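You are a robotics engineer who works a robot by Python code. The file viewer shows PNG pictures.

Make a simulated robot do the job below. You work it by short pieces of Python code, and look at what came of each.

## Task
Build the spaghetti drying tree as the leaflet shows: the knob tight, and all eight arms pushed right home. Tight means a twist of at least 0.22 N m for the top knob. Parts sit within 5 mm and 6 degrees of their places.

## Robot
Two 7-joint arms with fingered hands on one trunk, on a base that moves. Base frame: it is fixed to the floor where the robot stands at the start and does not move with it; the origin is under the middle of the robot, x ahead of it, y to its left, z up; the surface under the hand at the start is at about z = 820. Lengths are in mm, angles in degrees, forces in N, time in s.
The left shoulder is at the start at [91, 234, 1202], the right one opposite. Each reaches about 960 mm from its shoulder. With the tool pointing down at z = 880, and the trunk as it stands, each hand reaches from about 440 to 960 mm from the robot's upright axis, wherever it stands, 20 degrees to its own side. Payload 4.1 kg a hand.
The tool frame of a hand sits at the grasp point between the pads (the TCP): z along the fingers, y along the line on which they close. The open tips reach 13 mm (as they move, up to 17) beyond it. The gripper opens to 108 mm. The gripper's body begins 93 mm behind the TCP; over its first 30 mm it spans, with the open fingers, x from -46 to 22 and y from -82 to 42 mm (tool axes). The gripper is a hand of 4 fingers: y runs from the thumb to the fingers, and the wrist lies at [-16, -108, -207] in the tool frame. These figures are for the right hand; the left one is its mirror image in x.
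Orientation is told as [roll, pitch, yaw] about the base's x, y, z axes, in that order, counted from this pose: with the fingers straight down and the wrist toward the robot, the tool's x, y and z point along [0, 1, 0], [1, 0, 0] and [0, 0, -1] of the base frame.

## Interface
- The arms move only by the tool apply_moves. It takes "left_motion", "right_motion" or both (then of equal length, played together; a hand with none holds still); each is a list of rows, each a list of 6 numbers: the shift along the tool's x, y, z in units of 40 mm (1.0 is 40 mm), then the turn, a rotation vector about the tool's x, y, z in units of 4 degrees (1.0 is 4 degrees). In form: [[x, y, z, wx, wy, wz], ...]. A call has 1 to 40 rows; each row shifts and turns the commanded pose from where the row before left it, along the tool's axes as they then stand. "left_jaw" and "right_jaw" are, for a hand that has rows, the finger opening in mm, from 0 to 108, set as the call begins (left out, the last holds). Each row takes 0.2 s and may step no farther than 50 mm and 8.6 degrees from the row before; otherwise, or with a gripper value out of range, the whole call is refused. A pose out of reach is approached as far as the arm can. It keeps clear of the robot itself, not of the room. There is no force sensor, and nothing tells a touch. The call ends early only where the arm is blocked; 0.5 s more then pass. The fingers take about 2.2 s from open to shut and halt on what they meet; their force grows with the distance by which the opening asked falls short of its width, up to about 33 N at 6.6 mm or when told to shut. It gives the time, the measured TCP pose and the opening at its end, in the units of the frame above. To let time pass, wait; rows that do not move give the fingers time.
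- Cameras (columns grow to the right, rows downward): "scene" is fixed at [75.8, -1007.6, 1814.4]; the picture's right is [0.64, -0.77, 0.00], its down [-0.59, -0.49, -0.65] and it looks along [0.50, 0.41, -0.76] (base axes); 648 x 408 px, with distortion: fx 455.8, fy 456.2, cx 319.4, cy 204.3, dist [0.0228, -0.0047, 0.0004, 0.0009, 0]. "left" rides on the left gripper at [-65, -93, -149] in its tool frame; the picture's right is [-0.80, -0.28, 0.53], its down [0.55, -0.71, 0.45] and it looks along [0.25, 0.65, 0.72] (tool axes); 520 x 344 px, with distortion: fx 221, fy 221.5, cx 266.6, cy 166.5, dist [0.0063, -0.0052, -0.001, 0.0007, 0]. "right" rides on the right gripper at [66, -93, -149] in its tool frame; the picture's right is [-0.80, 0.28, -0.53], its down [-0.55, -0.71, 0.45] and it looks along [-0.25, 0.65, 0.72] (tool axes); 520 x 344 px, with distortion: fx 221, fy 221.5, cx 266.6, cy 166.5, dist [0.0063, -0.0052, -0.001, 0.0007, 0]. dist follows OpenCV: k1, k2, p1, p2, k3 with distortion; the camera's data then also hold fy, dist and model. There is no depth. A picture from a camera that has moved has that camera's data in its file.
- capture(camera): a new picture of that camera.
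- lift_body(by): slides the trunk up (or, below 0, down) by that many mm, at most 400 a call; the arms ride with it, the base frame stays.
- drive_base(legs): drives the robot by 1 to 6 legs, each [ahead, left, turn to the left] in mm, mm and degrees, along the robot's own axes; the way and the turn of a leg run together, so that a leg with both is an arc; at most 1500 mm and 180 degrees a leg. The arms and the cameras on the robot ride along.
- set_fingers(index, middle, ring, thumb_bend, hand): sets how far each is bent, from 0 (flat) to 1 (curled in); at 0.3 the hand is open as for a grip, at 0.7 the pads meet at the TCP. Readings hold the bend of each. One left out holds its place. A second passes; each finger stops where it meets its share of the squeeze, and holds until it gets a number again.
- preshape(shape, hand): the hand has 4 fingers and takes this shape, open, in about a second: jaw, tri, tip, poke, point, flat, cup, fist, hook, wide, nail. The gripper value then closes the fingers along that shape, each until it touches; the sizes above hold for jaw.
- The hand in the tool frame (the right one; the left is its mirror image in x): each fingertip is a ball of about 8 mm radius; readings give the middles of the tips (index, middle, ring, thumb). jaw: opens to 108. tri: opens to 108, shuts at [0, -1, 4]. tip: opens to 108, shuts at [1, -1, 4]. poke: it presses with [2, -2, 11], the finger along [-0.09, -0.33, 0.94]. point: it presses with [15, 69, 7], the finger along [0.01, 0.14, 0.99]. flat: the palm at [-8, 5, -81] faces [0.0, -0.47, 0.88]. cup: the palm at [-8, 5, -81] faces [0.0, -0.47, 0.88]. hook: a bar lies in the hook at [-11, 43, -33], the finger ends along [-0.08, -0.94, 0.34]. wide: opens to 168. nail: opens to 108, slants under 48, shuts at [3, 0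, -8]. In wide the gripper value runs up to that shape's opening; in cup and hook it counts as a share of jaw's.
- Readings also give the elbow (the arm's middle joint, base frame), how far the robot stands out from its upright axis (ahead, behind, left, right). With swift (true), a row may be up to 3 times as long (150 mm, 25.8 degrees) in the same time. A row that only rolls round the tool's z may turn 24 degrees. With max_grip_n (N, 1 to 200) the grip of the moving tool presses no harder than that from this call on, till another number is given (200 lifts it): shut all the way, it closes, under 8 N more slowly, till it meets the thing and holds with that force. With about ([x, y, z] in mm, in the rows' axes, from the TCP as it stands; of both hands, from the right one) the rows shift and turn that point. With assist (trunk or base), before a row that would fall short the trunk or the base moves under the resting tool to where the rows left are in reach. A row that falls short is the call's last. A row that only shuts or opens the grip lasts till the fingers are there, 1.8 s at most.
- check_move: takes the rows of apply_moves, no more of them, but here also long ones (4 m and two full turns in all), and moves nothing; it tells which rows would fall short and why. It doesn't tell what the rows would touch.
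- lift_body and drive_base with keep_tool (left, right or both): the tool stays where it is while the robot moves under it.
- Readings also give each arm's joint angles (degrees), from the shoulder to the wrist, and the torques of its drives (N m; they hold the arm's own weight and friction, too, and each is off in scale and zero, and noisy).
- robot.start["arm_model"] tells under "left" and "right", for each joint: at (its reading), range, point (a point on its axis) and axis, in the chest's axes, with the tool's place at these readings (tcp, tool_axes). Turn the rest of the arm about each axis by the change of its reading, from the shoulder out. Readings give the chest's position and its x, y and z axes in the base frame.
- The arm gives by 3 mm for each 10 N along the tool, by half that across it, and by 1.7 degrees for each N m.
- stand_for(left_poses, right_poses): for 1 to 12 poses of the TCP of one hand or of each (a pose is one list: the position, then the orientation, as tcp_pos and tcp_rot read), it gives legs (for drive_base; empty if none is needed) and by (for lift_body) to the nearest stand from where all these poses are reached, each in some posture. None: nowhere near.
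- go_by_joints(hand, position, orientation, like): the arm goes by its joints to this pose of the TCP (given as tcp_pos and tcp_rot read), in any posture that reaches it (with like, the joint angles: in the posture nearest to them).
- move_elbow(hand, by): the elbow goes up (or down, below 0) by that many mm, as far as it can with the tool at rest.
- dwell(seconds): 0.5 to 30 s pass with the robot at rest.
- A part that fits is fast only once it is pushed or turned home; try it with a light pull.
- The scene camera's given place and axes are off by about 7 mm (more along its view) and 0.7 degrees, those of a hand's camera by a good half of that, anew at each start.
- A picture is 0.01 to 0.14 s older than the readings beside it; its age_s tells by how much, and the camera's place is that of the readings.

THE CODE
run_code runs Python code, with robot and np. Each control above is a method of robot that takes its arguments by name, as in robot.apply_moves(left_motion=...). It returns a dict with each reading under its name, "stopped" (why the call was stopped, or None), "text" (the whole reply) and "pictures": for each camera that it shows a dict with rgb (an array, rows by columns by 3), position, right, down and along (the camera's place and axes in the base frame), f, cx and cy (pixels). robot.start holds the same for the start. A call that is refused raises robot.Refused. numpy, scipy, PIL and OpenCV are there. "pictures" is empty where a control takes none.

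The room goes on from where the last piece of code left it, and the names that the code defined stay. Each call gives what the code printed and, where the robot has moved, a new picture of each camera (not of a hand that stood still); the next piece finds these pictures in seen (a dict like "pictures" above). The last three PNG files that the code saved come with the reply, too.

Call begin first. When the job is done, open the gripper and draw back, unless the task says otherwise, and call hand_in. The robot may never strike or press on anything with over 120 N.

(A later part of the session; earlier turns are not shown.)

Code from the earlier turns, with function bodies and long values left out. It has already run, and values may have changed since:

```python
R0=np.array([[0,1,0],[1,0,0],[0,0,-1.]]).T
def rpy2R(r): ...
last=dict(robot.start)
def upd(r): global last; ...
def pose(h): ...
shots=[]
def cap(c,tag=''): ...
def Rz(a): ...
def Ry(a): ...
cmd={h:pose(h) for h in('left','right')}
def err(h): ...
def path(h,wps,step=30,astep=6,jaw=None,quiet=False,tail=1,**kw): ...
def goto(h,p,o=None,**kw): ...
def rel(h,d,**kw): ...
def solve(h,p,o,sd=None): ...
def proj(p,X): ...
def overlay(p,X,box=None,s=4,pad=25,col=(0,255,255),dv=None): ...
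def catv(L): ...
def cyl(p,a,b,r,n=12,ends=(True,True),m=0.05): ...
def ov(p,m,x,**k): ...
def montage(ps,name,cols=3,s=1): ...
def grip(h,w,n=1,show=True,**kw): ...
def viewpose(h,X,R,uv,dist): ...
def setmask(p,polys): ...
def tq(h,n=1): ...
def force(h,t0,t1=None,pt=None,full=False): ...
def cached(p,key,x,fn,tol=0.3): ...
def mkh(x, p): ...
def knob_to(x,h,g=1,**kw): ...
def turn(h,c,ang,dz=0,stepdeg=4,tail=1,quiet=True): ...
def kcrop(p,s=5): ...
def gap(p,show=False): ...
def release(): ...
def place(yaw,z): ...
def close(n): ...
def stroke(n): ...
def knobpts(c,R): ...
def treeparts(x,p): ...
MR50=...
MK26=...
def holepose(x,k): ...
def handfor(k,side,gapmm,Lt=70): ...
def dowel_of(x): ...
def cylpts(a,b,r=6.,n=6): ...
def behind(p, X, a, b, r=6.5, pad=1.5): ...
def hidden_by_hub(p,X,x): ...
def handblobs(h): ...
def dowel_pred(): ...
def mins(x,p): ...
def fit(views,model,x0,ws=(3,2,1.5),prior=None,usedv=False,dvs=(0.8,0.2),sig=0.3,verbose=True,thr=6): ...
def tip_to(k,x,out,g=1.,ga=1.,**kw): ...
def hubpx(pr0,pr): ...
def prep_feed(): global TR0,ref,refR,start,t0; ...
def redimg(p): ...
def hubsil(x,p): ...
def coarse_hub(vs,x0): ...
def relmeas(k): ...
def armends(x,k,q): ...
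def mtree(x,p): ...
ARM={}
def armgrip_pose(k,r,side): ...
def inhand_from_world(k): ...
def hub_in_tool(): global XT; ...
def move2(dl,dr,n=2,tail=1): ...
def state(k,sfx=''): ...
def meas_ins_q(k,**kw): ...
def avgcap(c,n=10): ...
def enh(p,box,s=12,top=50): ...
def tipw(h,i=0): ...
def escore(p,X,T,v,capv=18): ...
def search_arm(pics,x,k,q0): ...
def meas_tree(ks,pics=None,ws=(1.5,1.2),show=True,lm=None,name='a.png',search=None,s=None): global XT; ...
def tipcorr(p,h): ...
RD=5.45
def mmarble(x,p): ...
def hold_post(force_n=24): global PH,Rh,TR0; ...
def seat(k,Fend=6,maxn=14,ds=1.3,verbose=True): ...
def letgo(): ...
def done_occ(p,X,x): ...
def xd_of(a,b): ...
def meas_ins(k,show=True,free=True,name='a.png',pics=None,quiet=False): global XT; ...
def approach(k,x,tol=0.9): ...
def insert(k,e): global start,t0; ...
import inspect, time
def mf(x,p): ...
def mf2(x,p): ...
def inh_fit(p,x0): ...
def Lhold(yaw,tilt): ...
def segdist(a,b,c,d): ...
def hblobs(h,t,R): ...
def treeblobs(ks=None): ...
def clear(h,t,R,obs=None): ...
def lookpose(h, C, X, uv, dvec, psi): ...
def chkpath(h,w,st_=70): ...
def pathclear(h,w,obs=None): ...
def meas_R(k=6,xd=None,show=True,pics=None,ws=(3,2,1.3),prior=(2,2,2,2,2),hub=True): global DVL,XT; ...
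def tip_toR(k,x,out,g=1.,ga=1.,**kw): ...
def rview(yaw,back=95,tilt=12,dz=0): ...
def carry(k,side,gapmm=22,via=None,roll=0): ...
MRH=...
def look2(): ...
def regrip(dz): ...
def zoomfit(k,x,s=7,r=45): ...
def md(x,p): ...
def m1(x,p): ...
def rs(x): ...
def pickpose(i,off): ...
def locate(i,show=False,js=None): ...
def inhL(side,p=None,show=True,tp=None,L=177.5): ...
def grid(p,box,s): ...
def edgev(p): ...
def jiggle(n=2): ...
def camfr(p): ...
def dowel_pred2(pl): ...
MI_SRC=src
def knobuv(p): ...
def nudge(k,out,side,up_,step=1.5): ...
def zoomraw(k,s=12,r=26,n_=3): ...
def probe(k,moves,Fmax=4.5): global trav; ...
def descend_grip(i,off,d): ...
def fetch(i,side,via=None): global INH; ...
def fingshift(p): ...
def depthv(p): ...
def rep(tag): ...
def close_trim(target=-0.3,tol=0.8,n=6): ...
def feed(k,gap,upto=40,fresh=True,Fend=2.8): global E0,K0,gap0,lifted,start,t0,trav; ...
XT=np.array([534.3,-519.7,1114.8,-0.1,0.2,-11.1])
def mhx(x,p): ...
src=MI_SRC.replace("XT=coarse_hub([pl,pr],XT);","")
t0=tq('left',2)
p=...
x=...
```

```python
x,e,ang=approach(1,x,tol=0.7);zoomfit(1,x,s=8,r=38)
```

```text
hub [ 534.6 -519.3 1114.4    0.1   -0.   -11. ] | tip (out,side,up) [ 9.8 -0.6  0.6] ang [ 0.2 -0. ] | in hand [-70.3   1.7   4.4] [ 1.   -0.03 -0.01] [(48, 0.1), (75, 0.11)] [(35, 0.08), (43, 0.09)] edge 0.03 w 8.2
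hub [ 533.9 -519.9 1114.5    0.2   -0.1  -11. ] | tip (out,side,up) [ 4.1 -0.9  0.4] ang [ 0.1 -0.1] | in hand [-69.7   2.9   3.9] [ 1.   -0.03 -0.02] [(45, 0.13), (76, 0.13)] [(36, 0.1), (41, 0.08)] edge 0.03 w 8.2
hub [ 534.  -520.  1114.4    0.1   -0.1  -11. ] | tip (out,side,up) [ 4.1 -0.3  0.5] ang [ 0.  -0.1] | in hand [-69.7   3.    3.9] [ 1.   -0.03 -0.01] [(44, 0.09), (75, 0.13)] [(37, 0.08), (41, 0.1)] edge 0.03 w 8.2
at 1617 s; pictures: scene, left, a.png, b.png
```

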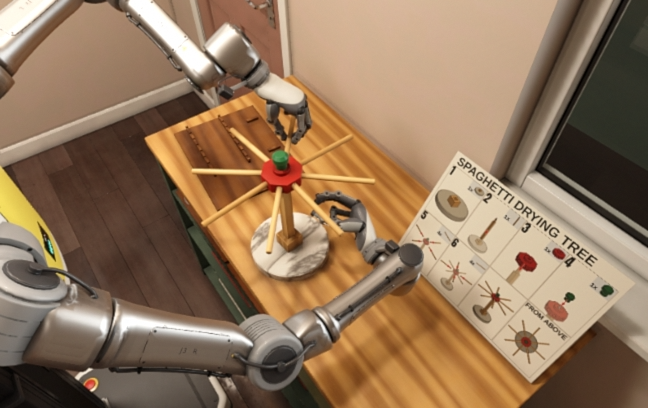

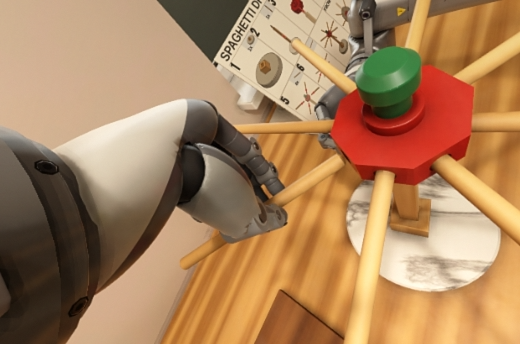

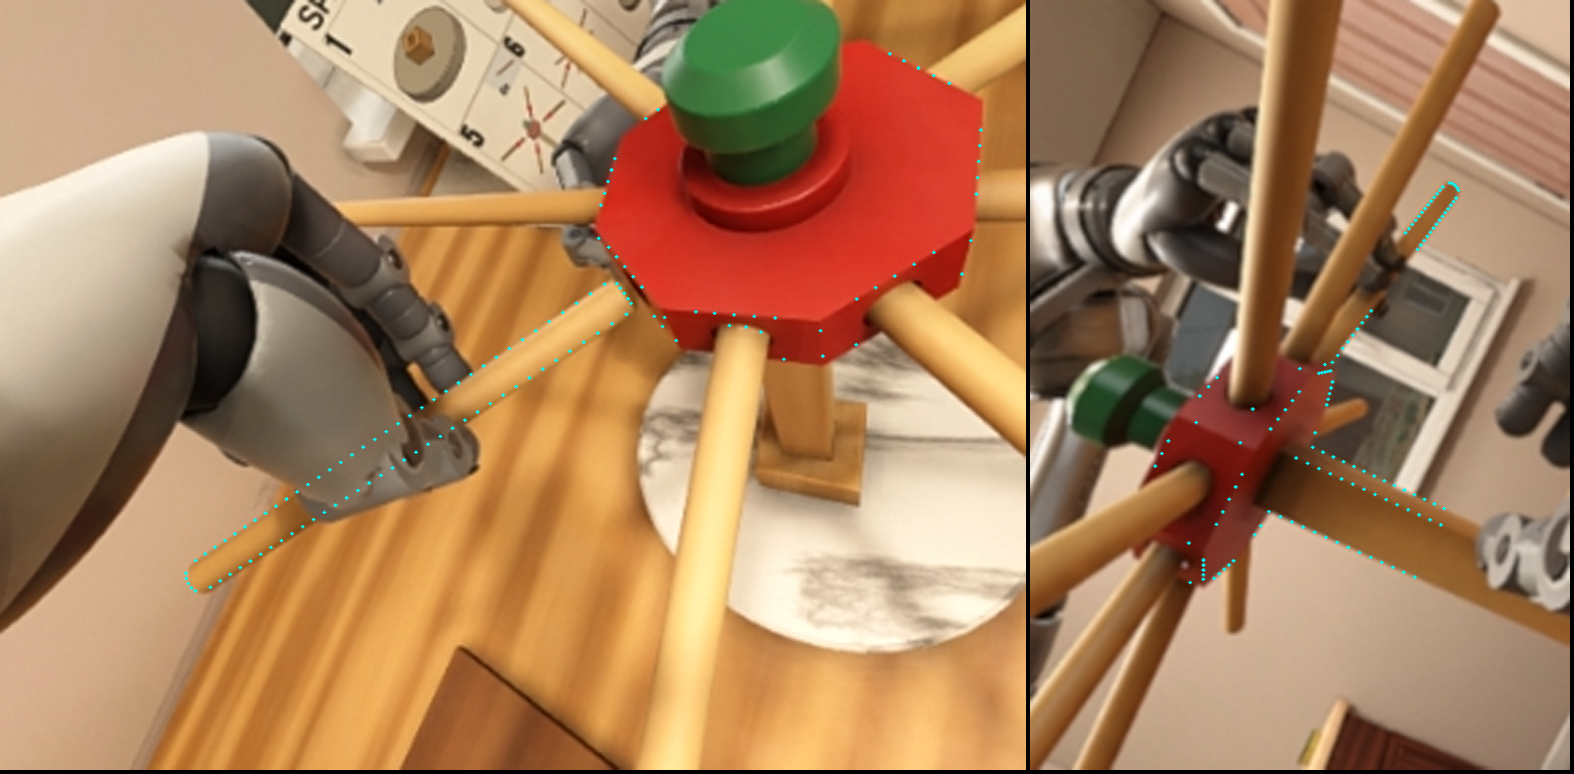

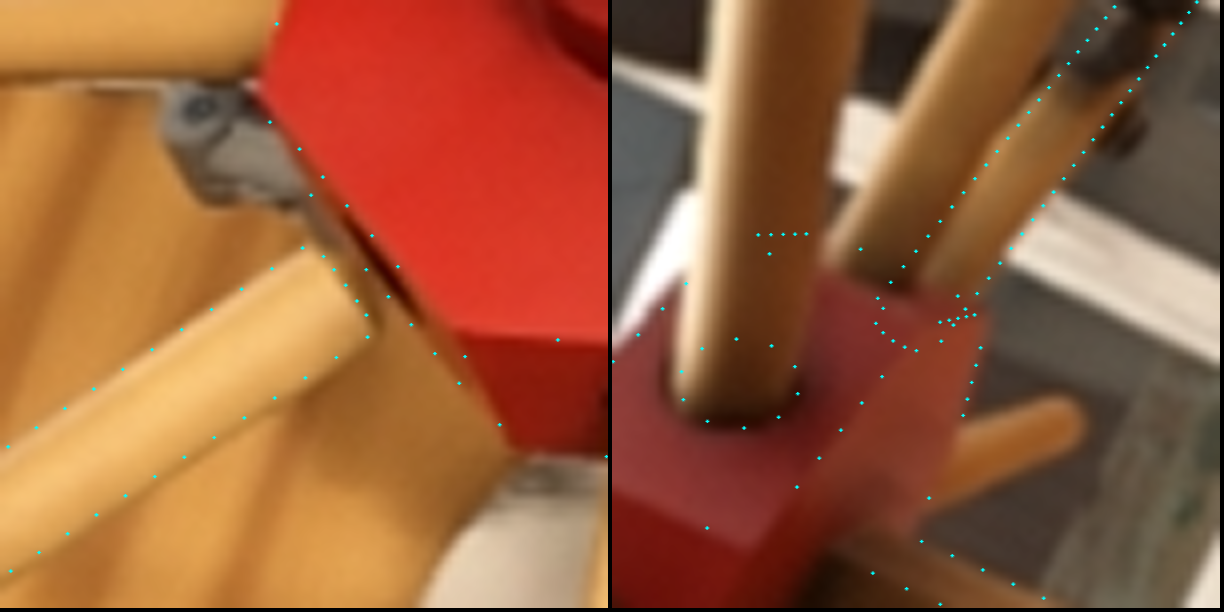

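```python
nudge(1,0,0.2,-0.3)
dep,why=feed(1,3.7);pl,pr=look2()
```

```text
-2.2 net -2.2 F -0.2 -1.7 -1.9 w 8.2 edge 0.2 knob -0.1 -0.1
-0.7 net -1.4 F -0.3 -0.8 -0.9 w 8.2 edge 0.2 knob -0.7 0.5
0.8 net 0.7 F 0.1 -1.7 -1.2 w 8.2 edge 0.2 knob -0.2 -0.0
2.3 net 2.3 F -0.5 0.4 0.1 w 8.2 edge 0.2 knob -0.1 -0.1
3.8 net 3.5 F -0.3 -0.8 -1.2 w 8.2 edge 0.2 knob -0.4 0.1
5.3 net 5.2 F 0.1 -0.8 -1.2 w 8.2 edge 0.2 knob -0.2 -0.1
8.3 net 8.2 F -0.4 0.3 0.1 w 8.2 edge 0.2 knob -0.2 -0.0
11.3 net 10.6 F -0.1 -1.3 -1.3 w 8.2 edge 0.0 knob -0.7 0.5
14.3 net 13.9 F -0.6 -0.4 -0.4 w 8.2 edge 0.0 knob -0.3 0.3
17.3 net 17.1 F -0.4 -0.3 -1.4 w 8.2 edge 0.0 knob -0.3 0.1
19.3 net 18.8 F -0.3 -0.2 -0.9 w 8.2 edge 0.0 knob -0.5 0.4
21.3 net 21.2 F -0.4 -0.5 -1.2 w 8.2 edge 0.2 knob -0.2 -0.1
22.4 net 22.2 F -0.3 -0.4 0.0 w 8.2 edge 0.2 knob -0.2 0.1
23.5 net 23.3 F -0.5 -0.4 -0.9 w 8.2 edge 0.0 knob -0.2 0.2
24.6 net 23.2 F -0.0 -0.9 -1.4 w 8.2 edge 0.0 knob -1.1 1.3
25.7 net 22.6 F -0.6 -1.3 -1.4 w 8.2 edge 0.0 knob -2.6 2.5
26.8 net 22.8 F -0.4 -1.6 -2.1 w 8.2 edge 0.2 knob -3.2 3.3
27.9 net 23.3 F -0.3 -0.9 -0.5 w 8.2 edge 0.2 knob -3.9 3.7
29.0 net 23.4 F -0.5 -1.0 -1.1 w 8.2 edge 0.2 knob -4.6 4.5
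30.1 net 23.2 F -0.7 -0.6 -1.0 w 8.2 edge 0.2 knob -5.6 5.6
31.2 net 23.2 F -2.4 -0.2 -1.1 w 8.4 edge 0.0 knob -6.9 6.2
32.3 net 24.1 F -2.4 -0.4 -1.1 w 8.4 edge 0.2 knob -7.1 6.2
33.4 net 24.8 F -3.9 0.2 -1.4 w 8.4 edge 0.0 knob -7.5 6.5 force
at 1640 s; pictures: scene, left, a.png
```

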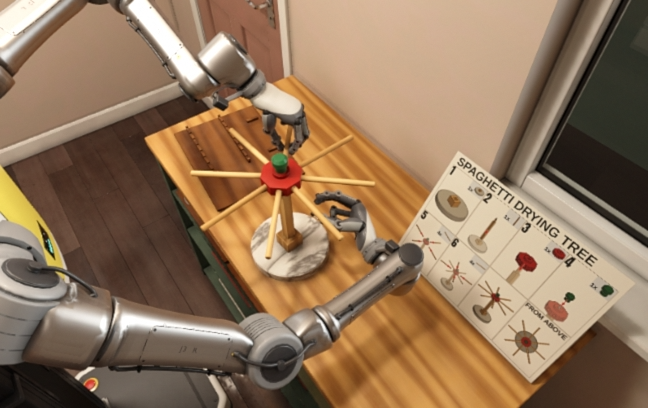

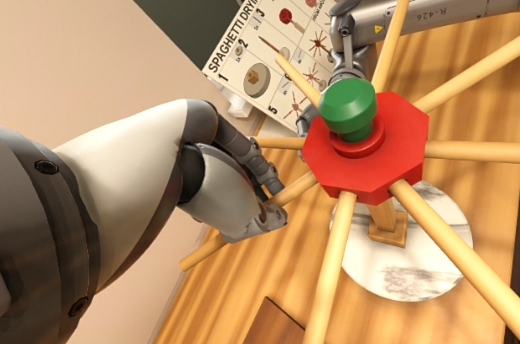

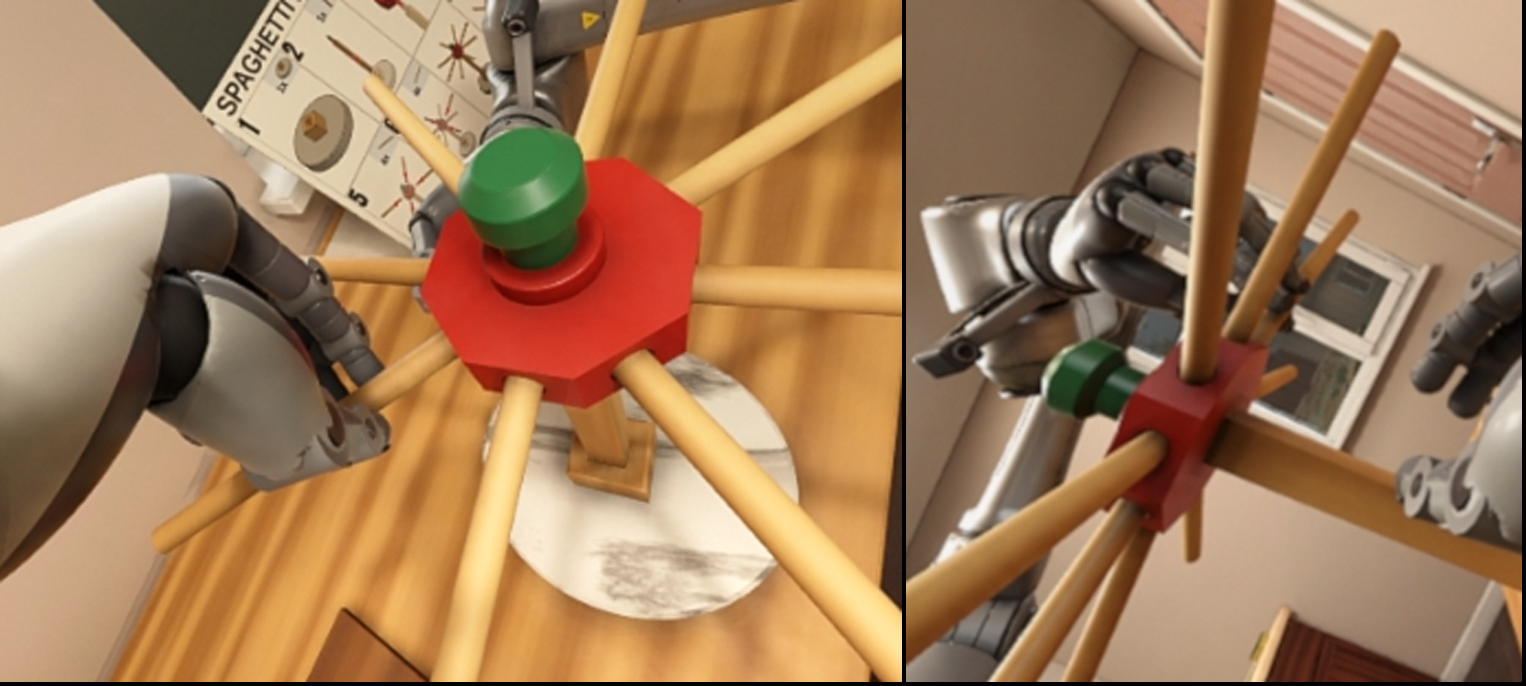

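```python
nudge(1,0.8,0,0)
grip('left',24,1,show=False);grip('left',24,1,show=False);rel('left',[0,0,120],step=10,tail=1,quiet=True)
DONE=[0,1,2,3,4,5,6,7];ARM[1]=np.array([23.5,0,-1.5])
pr=cap('right');print('knob',knobuv(pr)-K0)
def topviews(yaws=(-60,-100,-20),dist=370,uv=(385,165)):
    V=[]
    for y_ in yaws:
        R=rpy2R([0,0,y_]);P,loc=viewpose('left',XT[:3],R,uv,dist);ok,c=chkpath('left',[(P,R)]);cl=pathclear('left',[(P,R)]);print(y_,P.round(0),c[:60],cl)
        if ok and cl[0]>40:
            goto('left',P,R,step=22,astep=5,tail=3,quiet=True);p=avgcap('left',4);setmask(p,[MK26]);V.append(p)
    return V
V=topviews();montage(V,'a.png',2,1.5)
```

```text
knob [-0.15  0.22]
-60 [ 609. -407. 1290.] every row is in reach [74]
-100 [ 664. -482. 1290.] every row is in reach [147]
-20 [ 519. -385. 1290.] every row is in reach [133]
at 1655 s; pictures: scene, left, a.png
```

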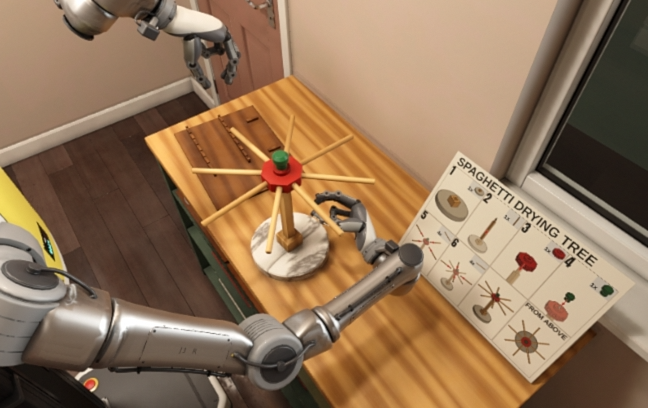

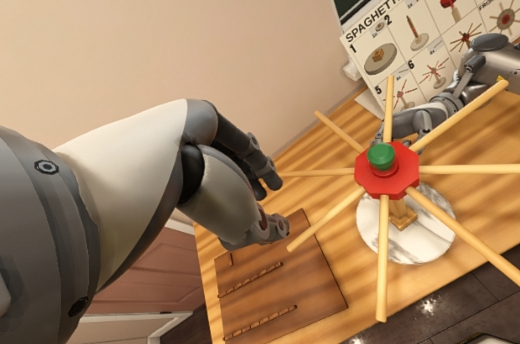

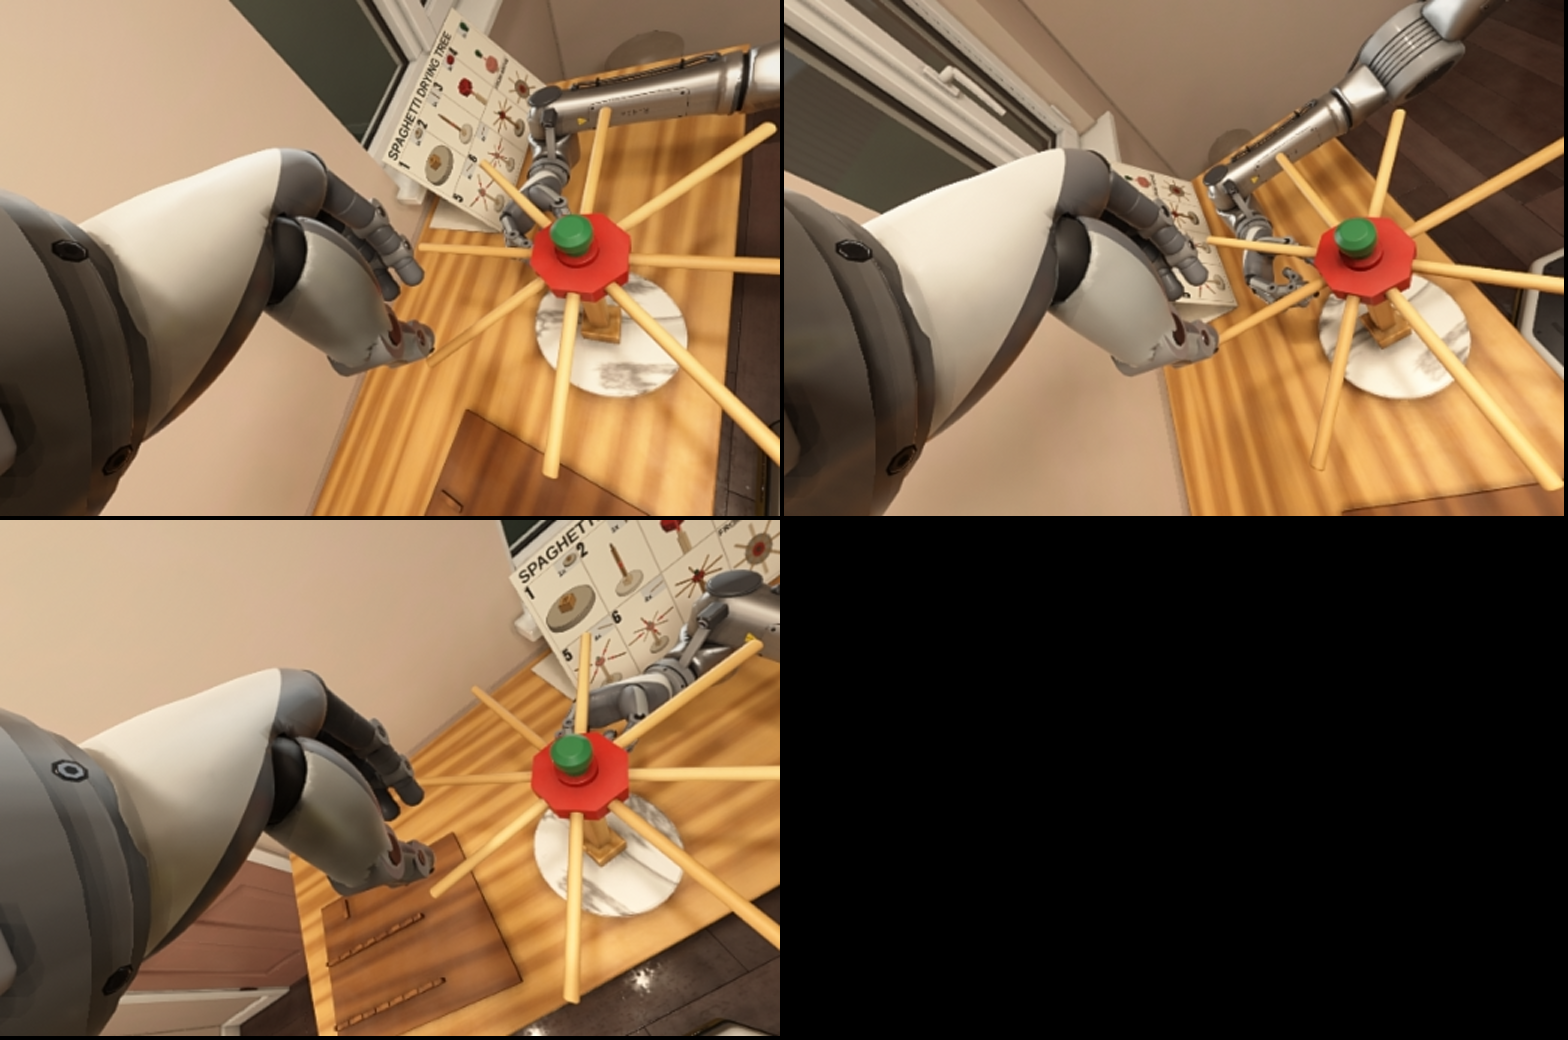

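```python
V+=topviews((20,))
exec(inspect.getsource(meas_tree).replace("XT=coarse_hub(pics,XT)","pass").replace("[25,0,-1])","[23.5,0,-1.7])"))
pr=avgcap('right',4);setmask(pr,[MRH])
t_=time.time();x=meas_tree(DONE,pics=V+[pr],show=False);print(time.time()-t_)
montage([ov(p,mtree,x,s=3,box=(260,50,520,344)) for p in V],'a.png',2)
```

```text
20 [ 436. -427. 1290.] every row is in reach [147]
hub [ 535.2 -518.4 1114.1    0.2   -0.1  -11.1] [(354, 0.24), (330, 0.3), (335, 0.23), (334, 0.25), (295, 0.16)]
  arm 0 depth, side deg, up deg [24.2 -1.2 -1.8] sd [0.3 0.1 0.1]
  arm 1 depth, side deg, up deg [24.7  1.2 -1.9] sd [0.2 0.1 0.1]
  arm 2 depth, side deg, up deg [21.4  0.7 -2.2] sd [0.1 0.1 0.1]
  arm 3 depth, side deg, up deg [21.7  0.1 -1.8] sd [0.2 0.1 0.1]
  arm 4 depth, side deg, up deg [20.3  1.5 -2.6] sd [0.1 0.1 0.1]
  arm 5 depth, side deg, up deg [22.8  1.2 -2. ] sd [0.3 0.1 0.1]
  arm 6 depth, side deg, up deg [21.3 -1.3 -2.3] sd [0.2 0.1 0.1]
  arm 7 depth, side deg, up deg [24.7 -0.1 -1.6] sd [0.2 0.1 0.1]
73.27049040794373
at 1657 s; pictures: scene, left, a.png
```

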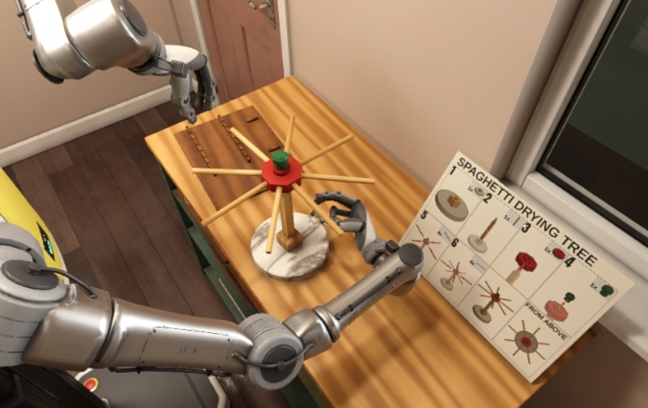

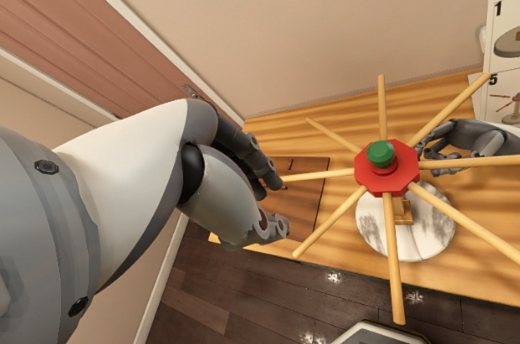

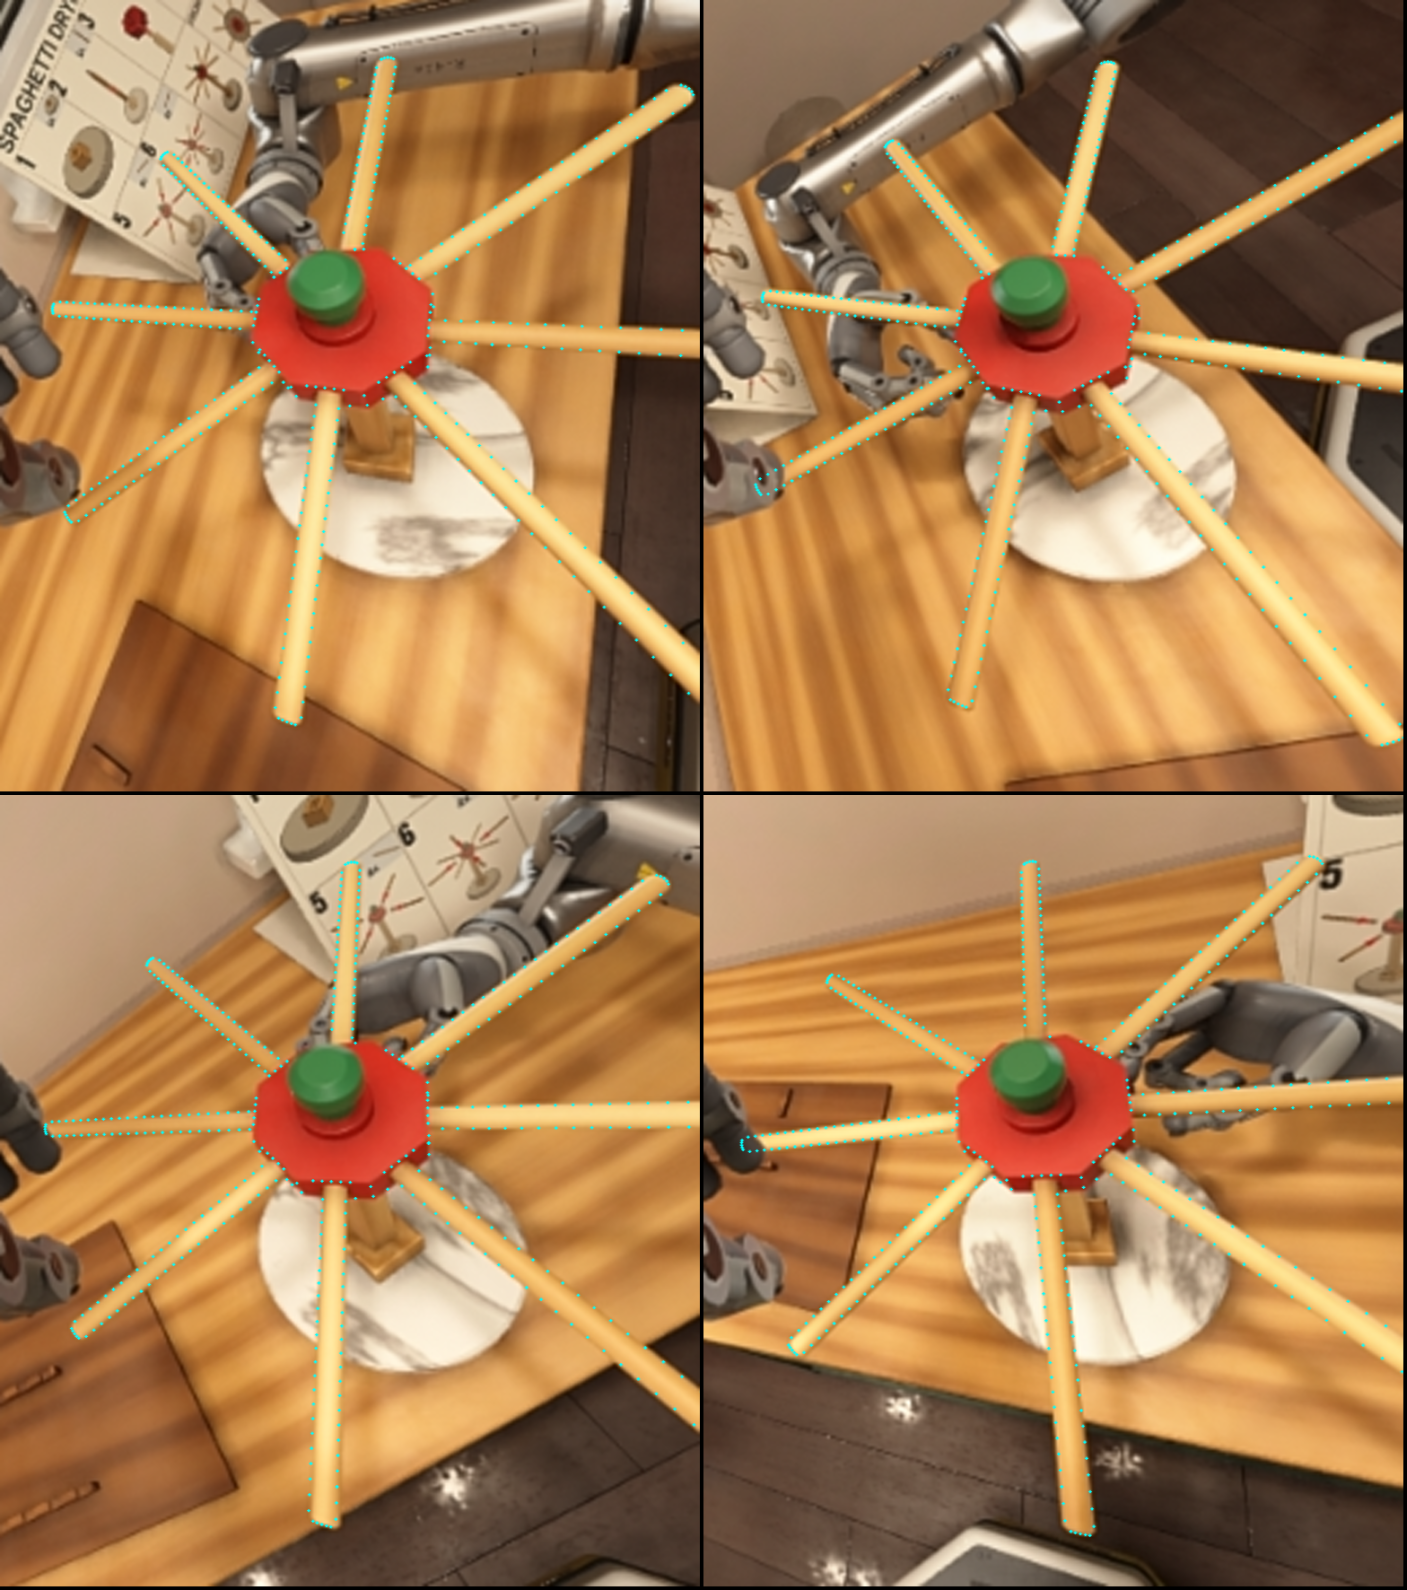

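```python
XTF=XT.copy();ARM0={k:v.copy() for k,v in ARM.items()}
w=[rview(y_,80,dz=-14) for y_ in(20,10,0,-10.5)]
ok,c=chkpath('right',w);print(c,pathclear('right',w))
path('right',w,step=12,astep=4,tail=1,jaw=50,max_grip_n=20)
PH,Rh=rview(-10.5,25,dz=-14);print(pathclear('right',[(PH,Rh)],treeblobs()[2:]))
goto('right',PH,Rh,step=10,tail=2)
pr=avgcap('right',3);setmask(pr,[MR50])
xr,sd=fit([pr],mhx,XT,ws=(4,2.5,1.5),prior=[2.5,2.5,2,.8,.8,1.5],thr=5)
montage([ov(pr,mhx,xr[:6],s=3,box=(0,40,400,344))],'a.png',1);print(last['right_fingertips'])
```

```text
every row is in reach [41, 41, 41, 41]
right pos [521.7, -592.6, 995.4] rot [102.0, -0.2, -10.3] err [0.8 2.7 1.4] [-0.  -0.2  0.2] w 49.2 q [  6  30  -5 100 123 -44  15] t 1660.0
[58]
right pos [530.0, -540.7, 1008.6] rot [102.0, -0.3, -10.2] err [-0.7  1.7  3.2] [-0.1 -0.3  0.3] w 49.2 q [  7  29 -11 106 117 -36  19] t 1661.8
x [ 535.27 -516.6  1114.47    0.23   -0.21  -10.45] 
sd [0.25 0.35 0.11 0.11 0.1  0.24] [(72, 0.15)]
[[10.4, 33.0, 4.0], [-9.1, 33.3, 4.4], [-27.5, -7.8, -59.0], [-3.1, -33.6, 2.8]]
at 1662 s; pictures: scene, right, a.png
```

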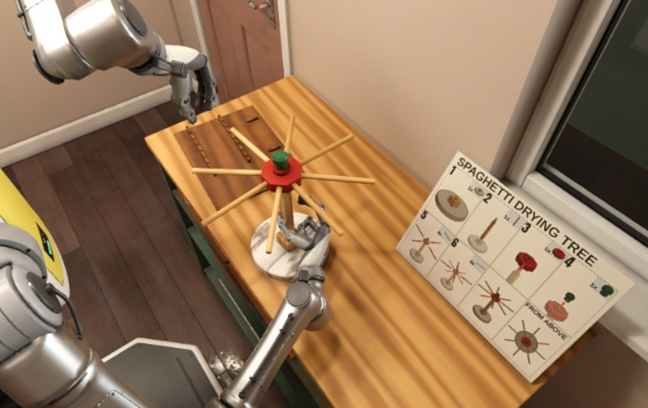

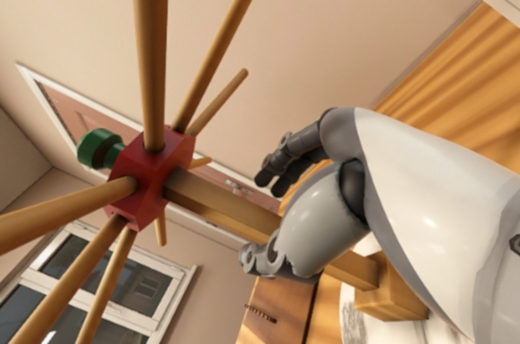

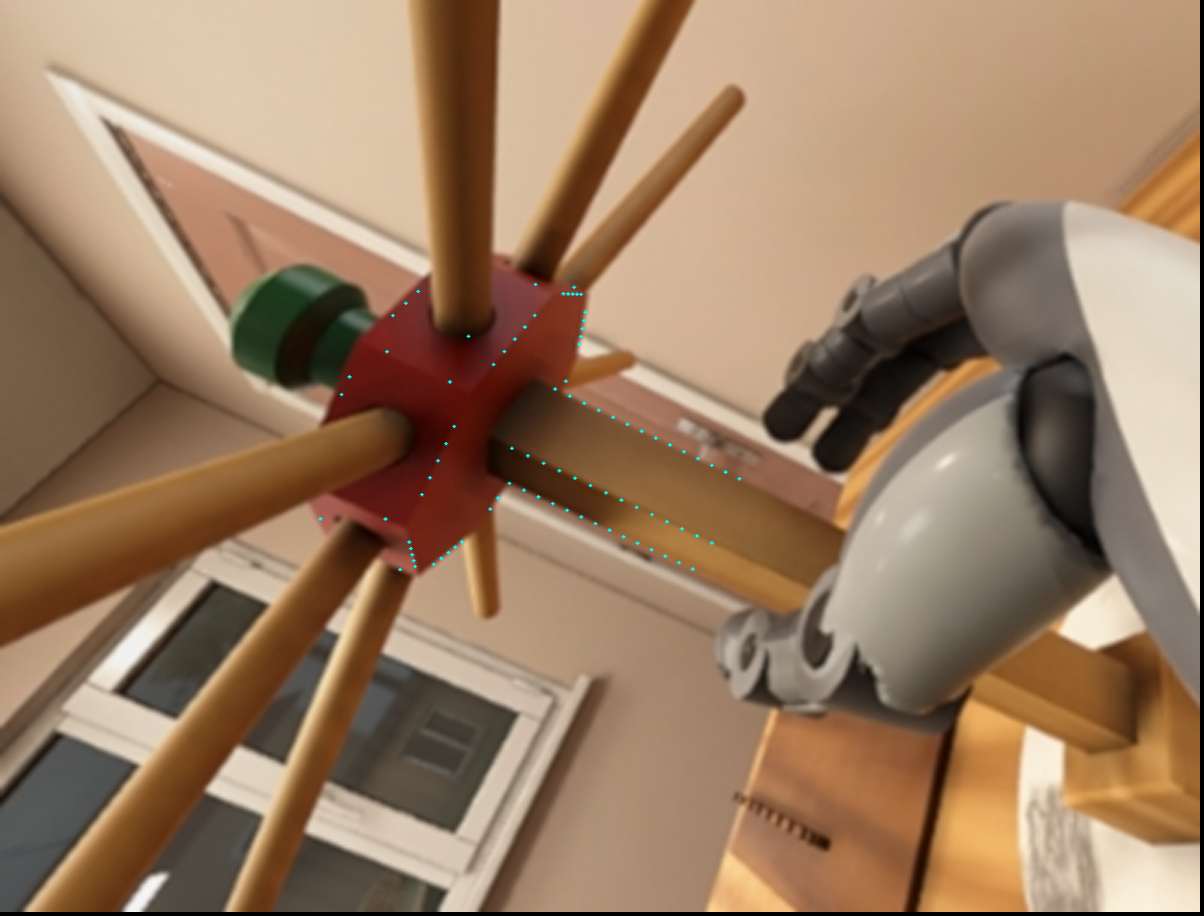

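```python
PH=np.array([535.0,-518.0,1011])-Rh[:,2]*2.5
goto('right',PH-np.array([0,1.8,2.5]),Rh,step=6,tail=2);TR0=tq('right',4);K1=knobuv(cap('right'))
grip('right',28,2,show=False,max_grip_n=7);grip('right',0,3,show=False,max_grip_n=7);grip('right',0,3,max_grip_n=24)
print('hold force',force('right',TR0,tq('right',3)).round(1),'knob',(knobuv(cap('right'))-K1).round(1))
upd(robot.preshape(shape='poke',hand='left'));print(last['left_fingertips'],last['left_grip_width'],last['left_bend'])
pl=cap('left')
```

```text
right pos [533.7, -519.4, 1011.2] rot [102.0, -0.3, -10.2] err [-0.9  2.8  3.2] [-0.1 -0.3  0.3] w 49.2 q [  8  28 -14 108 114 -33  21] t 1663.0
right w 16.6 tips [[10.1, 16.6, 3.9], [-10.0, 16.4, 3.8], [-27.0, -4.9, -70.6], [0.3, -16.2, 2.8]] bend [0.64, 0.64, 1.0, 0.64]
hold force [ 0.5  0.2 -0.1] knob [-0.1 -0.7]
[[-1.9, 6.3, 4.9], [10.1, -3.6, -45.6], [27.0, -7.9, -52.7], [-7.2, 0.1, -42.0]] 0.1 [0.68, 0.9, 0.91, 1.0]
at 1669 s; pictures: scene, right, left
```

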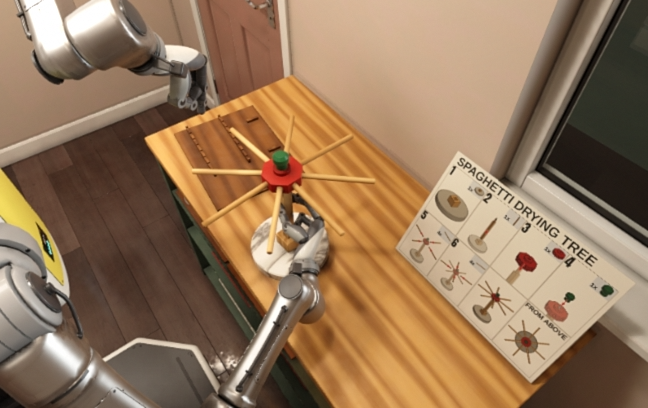

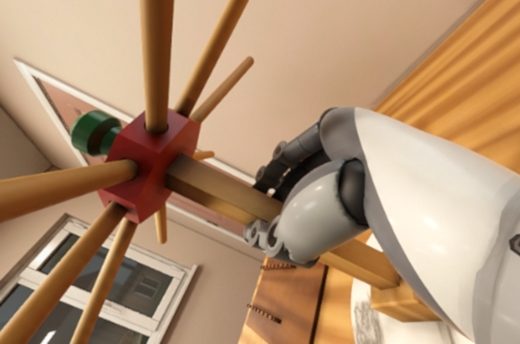

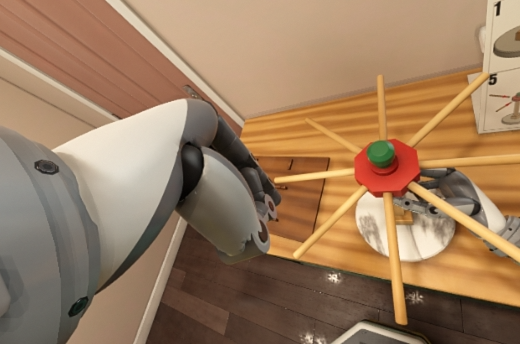

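```python
FT=np.array([-1.9,6.3,4.9])
def pokepose(k,yaw,gap,tilt=15,dz=-1.5):
    h,e,d=armends(XT,k,[22.5,ARM[k][1],ARM[k][2]]);R=Rz(yaw)@Ry(-tilt)@R0;return e+d*(8+gap)+[0,0,dz]-R@FT,R,d
def pokeblobs(t,R):
    L=[([-1.9,6.3,4.9],[-5,18,-28],9),([-5,18,-28],[-9,32,-85],12),([10,-3,-46],[10,30,-40],12),([27,-8,-53],[27,30,-45],12),([-7,0,-42],[0,-40,-50],13),([0,-40,-50],[5,-50,-95],17),([10,20,-95],[10,-60,-150],42),([10,-60,-150],[16,-108,-207],45),([-66,-93,-149],[-20,-100,-180],25)]
    return [(t+R@np.array(a),t+R@np.array(b),r) for a,b,r in L]
for k in (4,3,2,1,0,7,6,5):
    best=[]
    for yaw in (-110,-85,-60,-35,-10):
        P,R,d=pokepose(k,yaw,6);s_=solve('left',P,R);cl=min(segdist(a,b,c,d_)-r-r2 for a,b,r in pokeblobs(P,R)[1:] for c,d_,r2 in treeblobs())
        best.append((yaw,round(s_[0]),round(cl),int(s_[2][3][2])))
    print(k,P.round(0),best)
```

```text
4 [ 320. -479. 1096.] [(-110, 6, 17, 1053), (-85, 2, 17, 961), (-60, -45, 16, 948), (-35, 0, 15, 954), (-10, 1, 14, 1479)]
3 [ 410. -340. 1099.] [(-110, 25, 18, 1233), (-85, 4, 17, 998), (-60, -9, 16, 948), (-35, -33, 16, 954), (-10, 0, 15, 952)]
2 [ 567. -307. 1098.] [(-110, 50, 16, 1218), (-85, 30, 15, 1262), (-60, 8, 14, 990), (-35, 3, 14, 1088), (-10, 4, 15, 962)]
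1 [ 702. -394. 1099.] [(-110, 43, 16, 1327), (-85, 51, 15, 1202), (-60, 37, 16, 1164), (-35, 33, 16, 1091), (-10, 31, 17, 1255)]
0 [ 735. -559. 1098.] [(-110, -21, 16, 1308), (-85, 51, 17, 1294), (-60, 55, 18, 1275), (-35, 49, 18, 1240), (-10, 36, 14, 1257)]
7 [ 646. -691. 1098.] [(-110, -14, 17, 1292), (-85, 39, 18, 1304), (-60, 39, 15, 1266), (-35, 33, 19, 1264), (-10, 24, 20, 1293)]
6 [ 484. -722. 1096.] [(-110, 35, 13, 1300), (-85, 38, 17, 1284), (-60, 34, 18, 1260), (-35, 27, 18, 1300), (-10, 18, 17, 1363)]
5 [ 355. -636. 1097.] [(-110, 30, 18, 1195), (-85, 23, 19, 1247), (-60, 22, 18, 1172), (-35, 23, 18, 1389), (-10, 20, 17, 1460)]
at 1669 s; pictures: none, as the robot has not moved
```

```python
FU=-np.array([0.09,-0.33,0.94])
for k in (4,3):
    best=[]
    for yaw in (-150,-130,-110):
      for tilt in(0,10):
        P,R,d=pokepose(k,yaw,6,tilt);s_=solve('left',P,R);cl=min(segdist(a,b,c,d_)-r-r2 for a,b,r in pokeblobs(P,R)[1:] for c,d_,r2 in treeblobs())
        best.append((yaw,tilt,round(s_[0]),round(cl),round(float(np.degrees(np.arcsin((R@FU)@-d))))))
    print(k,best)
PK={4:(-125,3),3:(-120,8),2:(-95,15),1:(-70,15),0:(-60,15),7:(-65,15),6:(-75,15),5:(-100,15)}
def pokepath(k,gap=12):
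    P,R,d=pokepose(k,PK[k][0],gap,PK[k][1]);return [(np.r_[P[:2],1190],R),(P,R)],d
w=[([520,-380,1280],Rz(-60)@R0),([480,-400,1230],Rz(-115)@R0)]
for k in (3,4,5,6,7,0,1,2):
    ww,d=pokepath(k);ok,c=chkpath('left',w+ww+[(ww[1][0]-d*22,None)],90);print(k,c[:120]);w=w+[ww[0]]
```

```text
4 [(-150, 0, 43, 21, -16), (-150, 10, 44, 18, -8), (-130, 0, 26, 20, -12), (-130, 10, 32, 18, -7), (-110, 0, 6, 19, -6), (-110, 10, 5, 18, -4)]
3 [(-150, 0, 38, 19, -5), (-150, 10, 40, 19, -4), (-130, 0, 32, 17, 2), (-130, 10, 34, 18, -1), (-110, 0, 22, 16, 9), (-110, 10, 25, 17, 3)]
3 every row is in reach
4 every row is in reach
5 every row is in reach
6 every row is in reach
7 every row is in reach
0 every row is in reach
1 every row is in reach
2 every row is in reach
at 1669 s; pictures: scene
```

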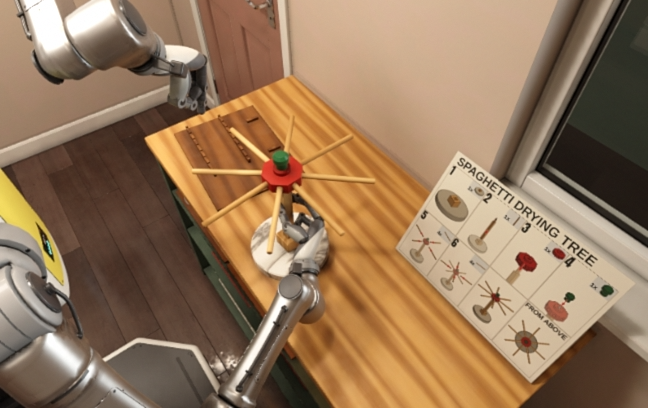

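```python
MPK=[(0,120),(55,143),(130,106),(190,93),(217,98),(245,138),(272,175),(285,205),(272,212),(274,256),(225,268),(175,219),(133,272),(68,344),(0,344)]
def prepush(k,via=[],gap=10,show=True):
    ww,d=pokepath(k,gap);p0=cmd['left'][0];w=([(np.r_[p0[:2],1190],None)] if p0[2]<1185 else [])+via+ww
    ok,c=chkpath('left',w)
    if not ok: print(c);return None
    P,R=ww[1];path('left',w[:-1]+[(P+[0,0,25],R)],step=22,astep=5,tail=1,quiet=True);e1=err('left')[0]
    goto('left',P-0.6*e1,R,step=8,tail=2,quiet=True);e2=pose('left')[0]-P
    return checkpush(k,show)
def checkpush(k,show=True):
    pl,pr=avgcap('left',2),avgcap('right',2);setmask(pl,[MPK]);setmask(pr,[MRH]);t,R=pl['tcp'];ft=t+R@FT
    def m(x,p):
        X,T,v=treeparts(x[:6],p);v=v&cached(p,'_omh',x[:6],lambda:done_occ(p,X,x),tol=2);h,e,d=armends(x,k,x[6:9]);X2,T2,v2=catv(cyl(p,h+d*20,e,RD-.15,30,ends=(False,True),m=0.02))
        return catv([(X,T,v),(X2,T2,v2)])
    x0=np.r_[XT,22.5,ARM[k][1:]];ss=np.cross([0,0,1],armends(XT,k,ARM[k])[2])
    G=[x0+np.r_[dx,dy,0,np.zeros(6)] for dx in(-3,-1.5,0,1.5,3) for dy in(-3,-1.5,0,1.5,3)];x0=max(G,key=lambda x:escore(pl,*m(x,pl)))
    x,sd=fit([pl],m,x0,ws=(3,2,1.5),prior=[2,2,1,.2,.2,.3,1.5,.5,.2],thr=4,verbose=False)
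    h,e,d=armends(x,k,x[6:9]);B=np.array([d,ss,np.cross(d,ss)]);o=B@(ft-e);o[0]-=8
    print('arm',k,'fit',x.round(1),fit.q,'| finger gap, side, up',o.round(1))
    if show:
        X,T,v=m(x,pl);c=proj(pl,ft)[0].astype(int);th=np.radians(np.arange(0,360,30))[:,None];oc,Rc_=camfr(pl);los=(ft-oc)/np.linalg.norm(ft-oc);a1=np.cross(los,[1,0,0]);a1/=np.linalg.norm(a1);ring=ft+8*(np.cos(th)*a1+np.sin(th)*np.cross(los,a1))
        ims=[overlay(pl,np.vstack([X[v],ring]),box=(130,20,520,330),s=2.6)]
        c=proj(pr,ft)[0]
        if 30<c[0]<490 and 20<c[1]<325: c=c.astype(int);ims.append(overlay(pr,np.array([ft,e]),box=(max(0,c[0]-35),max(0,c[1]-35),c[0]+35,min(344,c[1]+35)),s=8))
        montage(ims,'a.png',2)
    return o,B
o,B=prepush(2,via=[([560,-340,1270],Rz(-50)@R0)])
```

```text
arm 2 fit [ 533.3 -517.5 1115.8    0.2   -0.1  -11.2   22.5    0.3   -2.1] [(123, 0.23)] | finger gap, side, up [ 9.  -2.2 -1.8]
at 1678 s; pictures: scene, left, a.png
```

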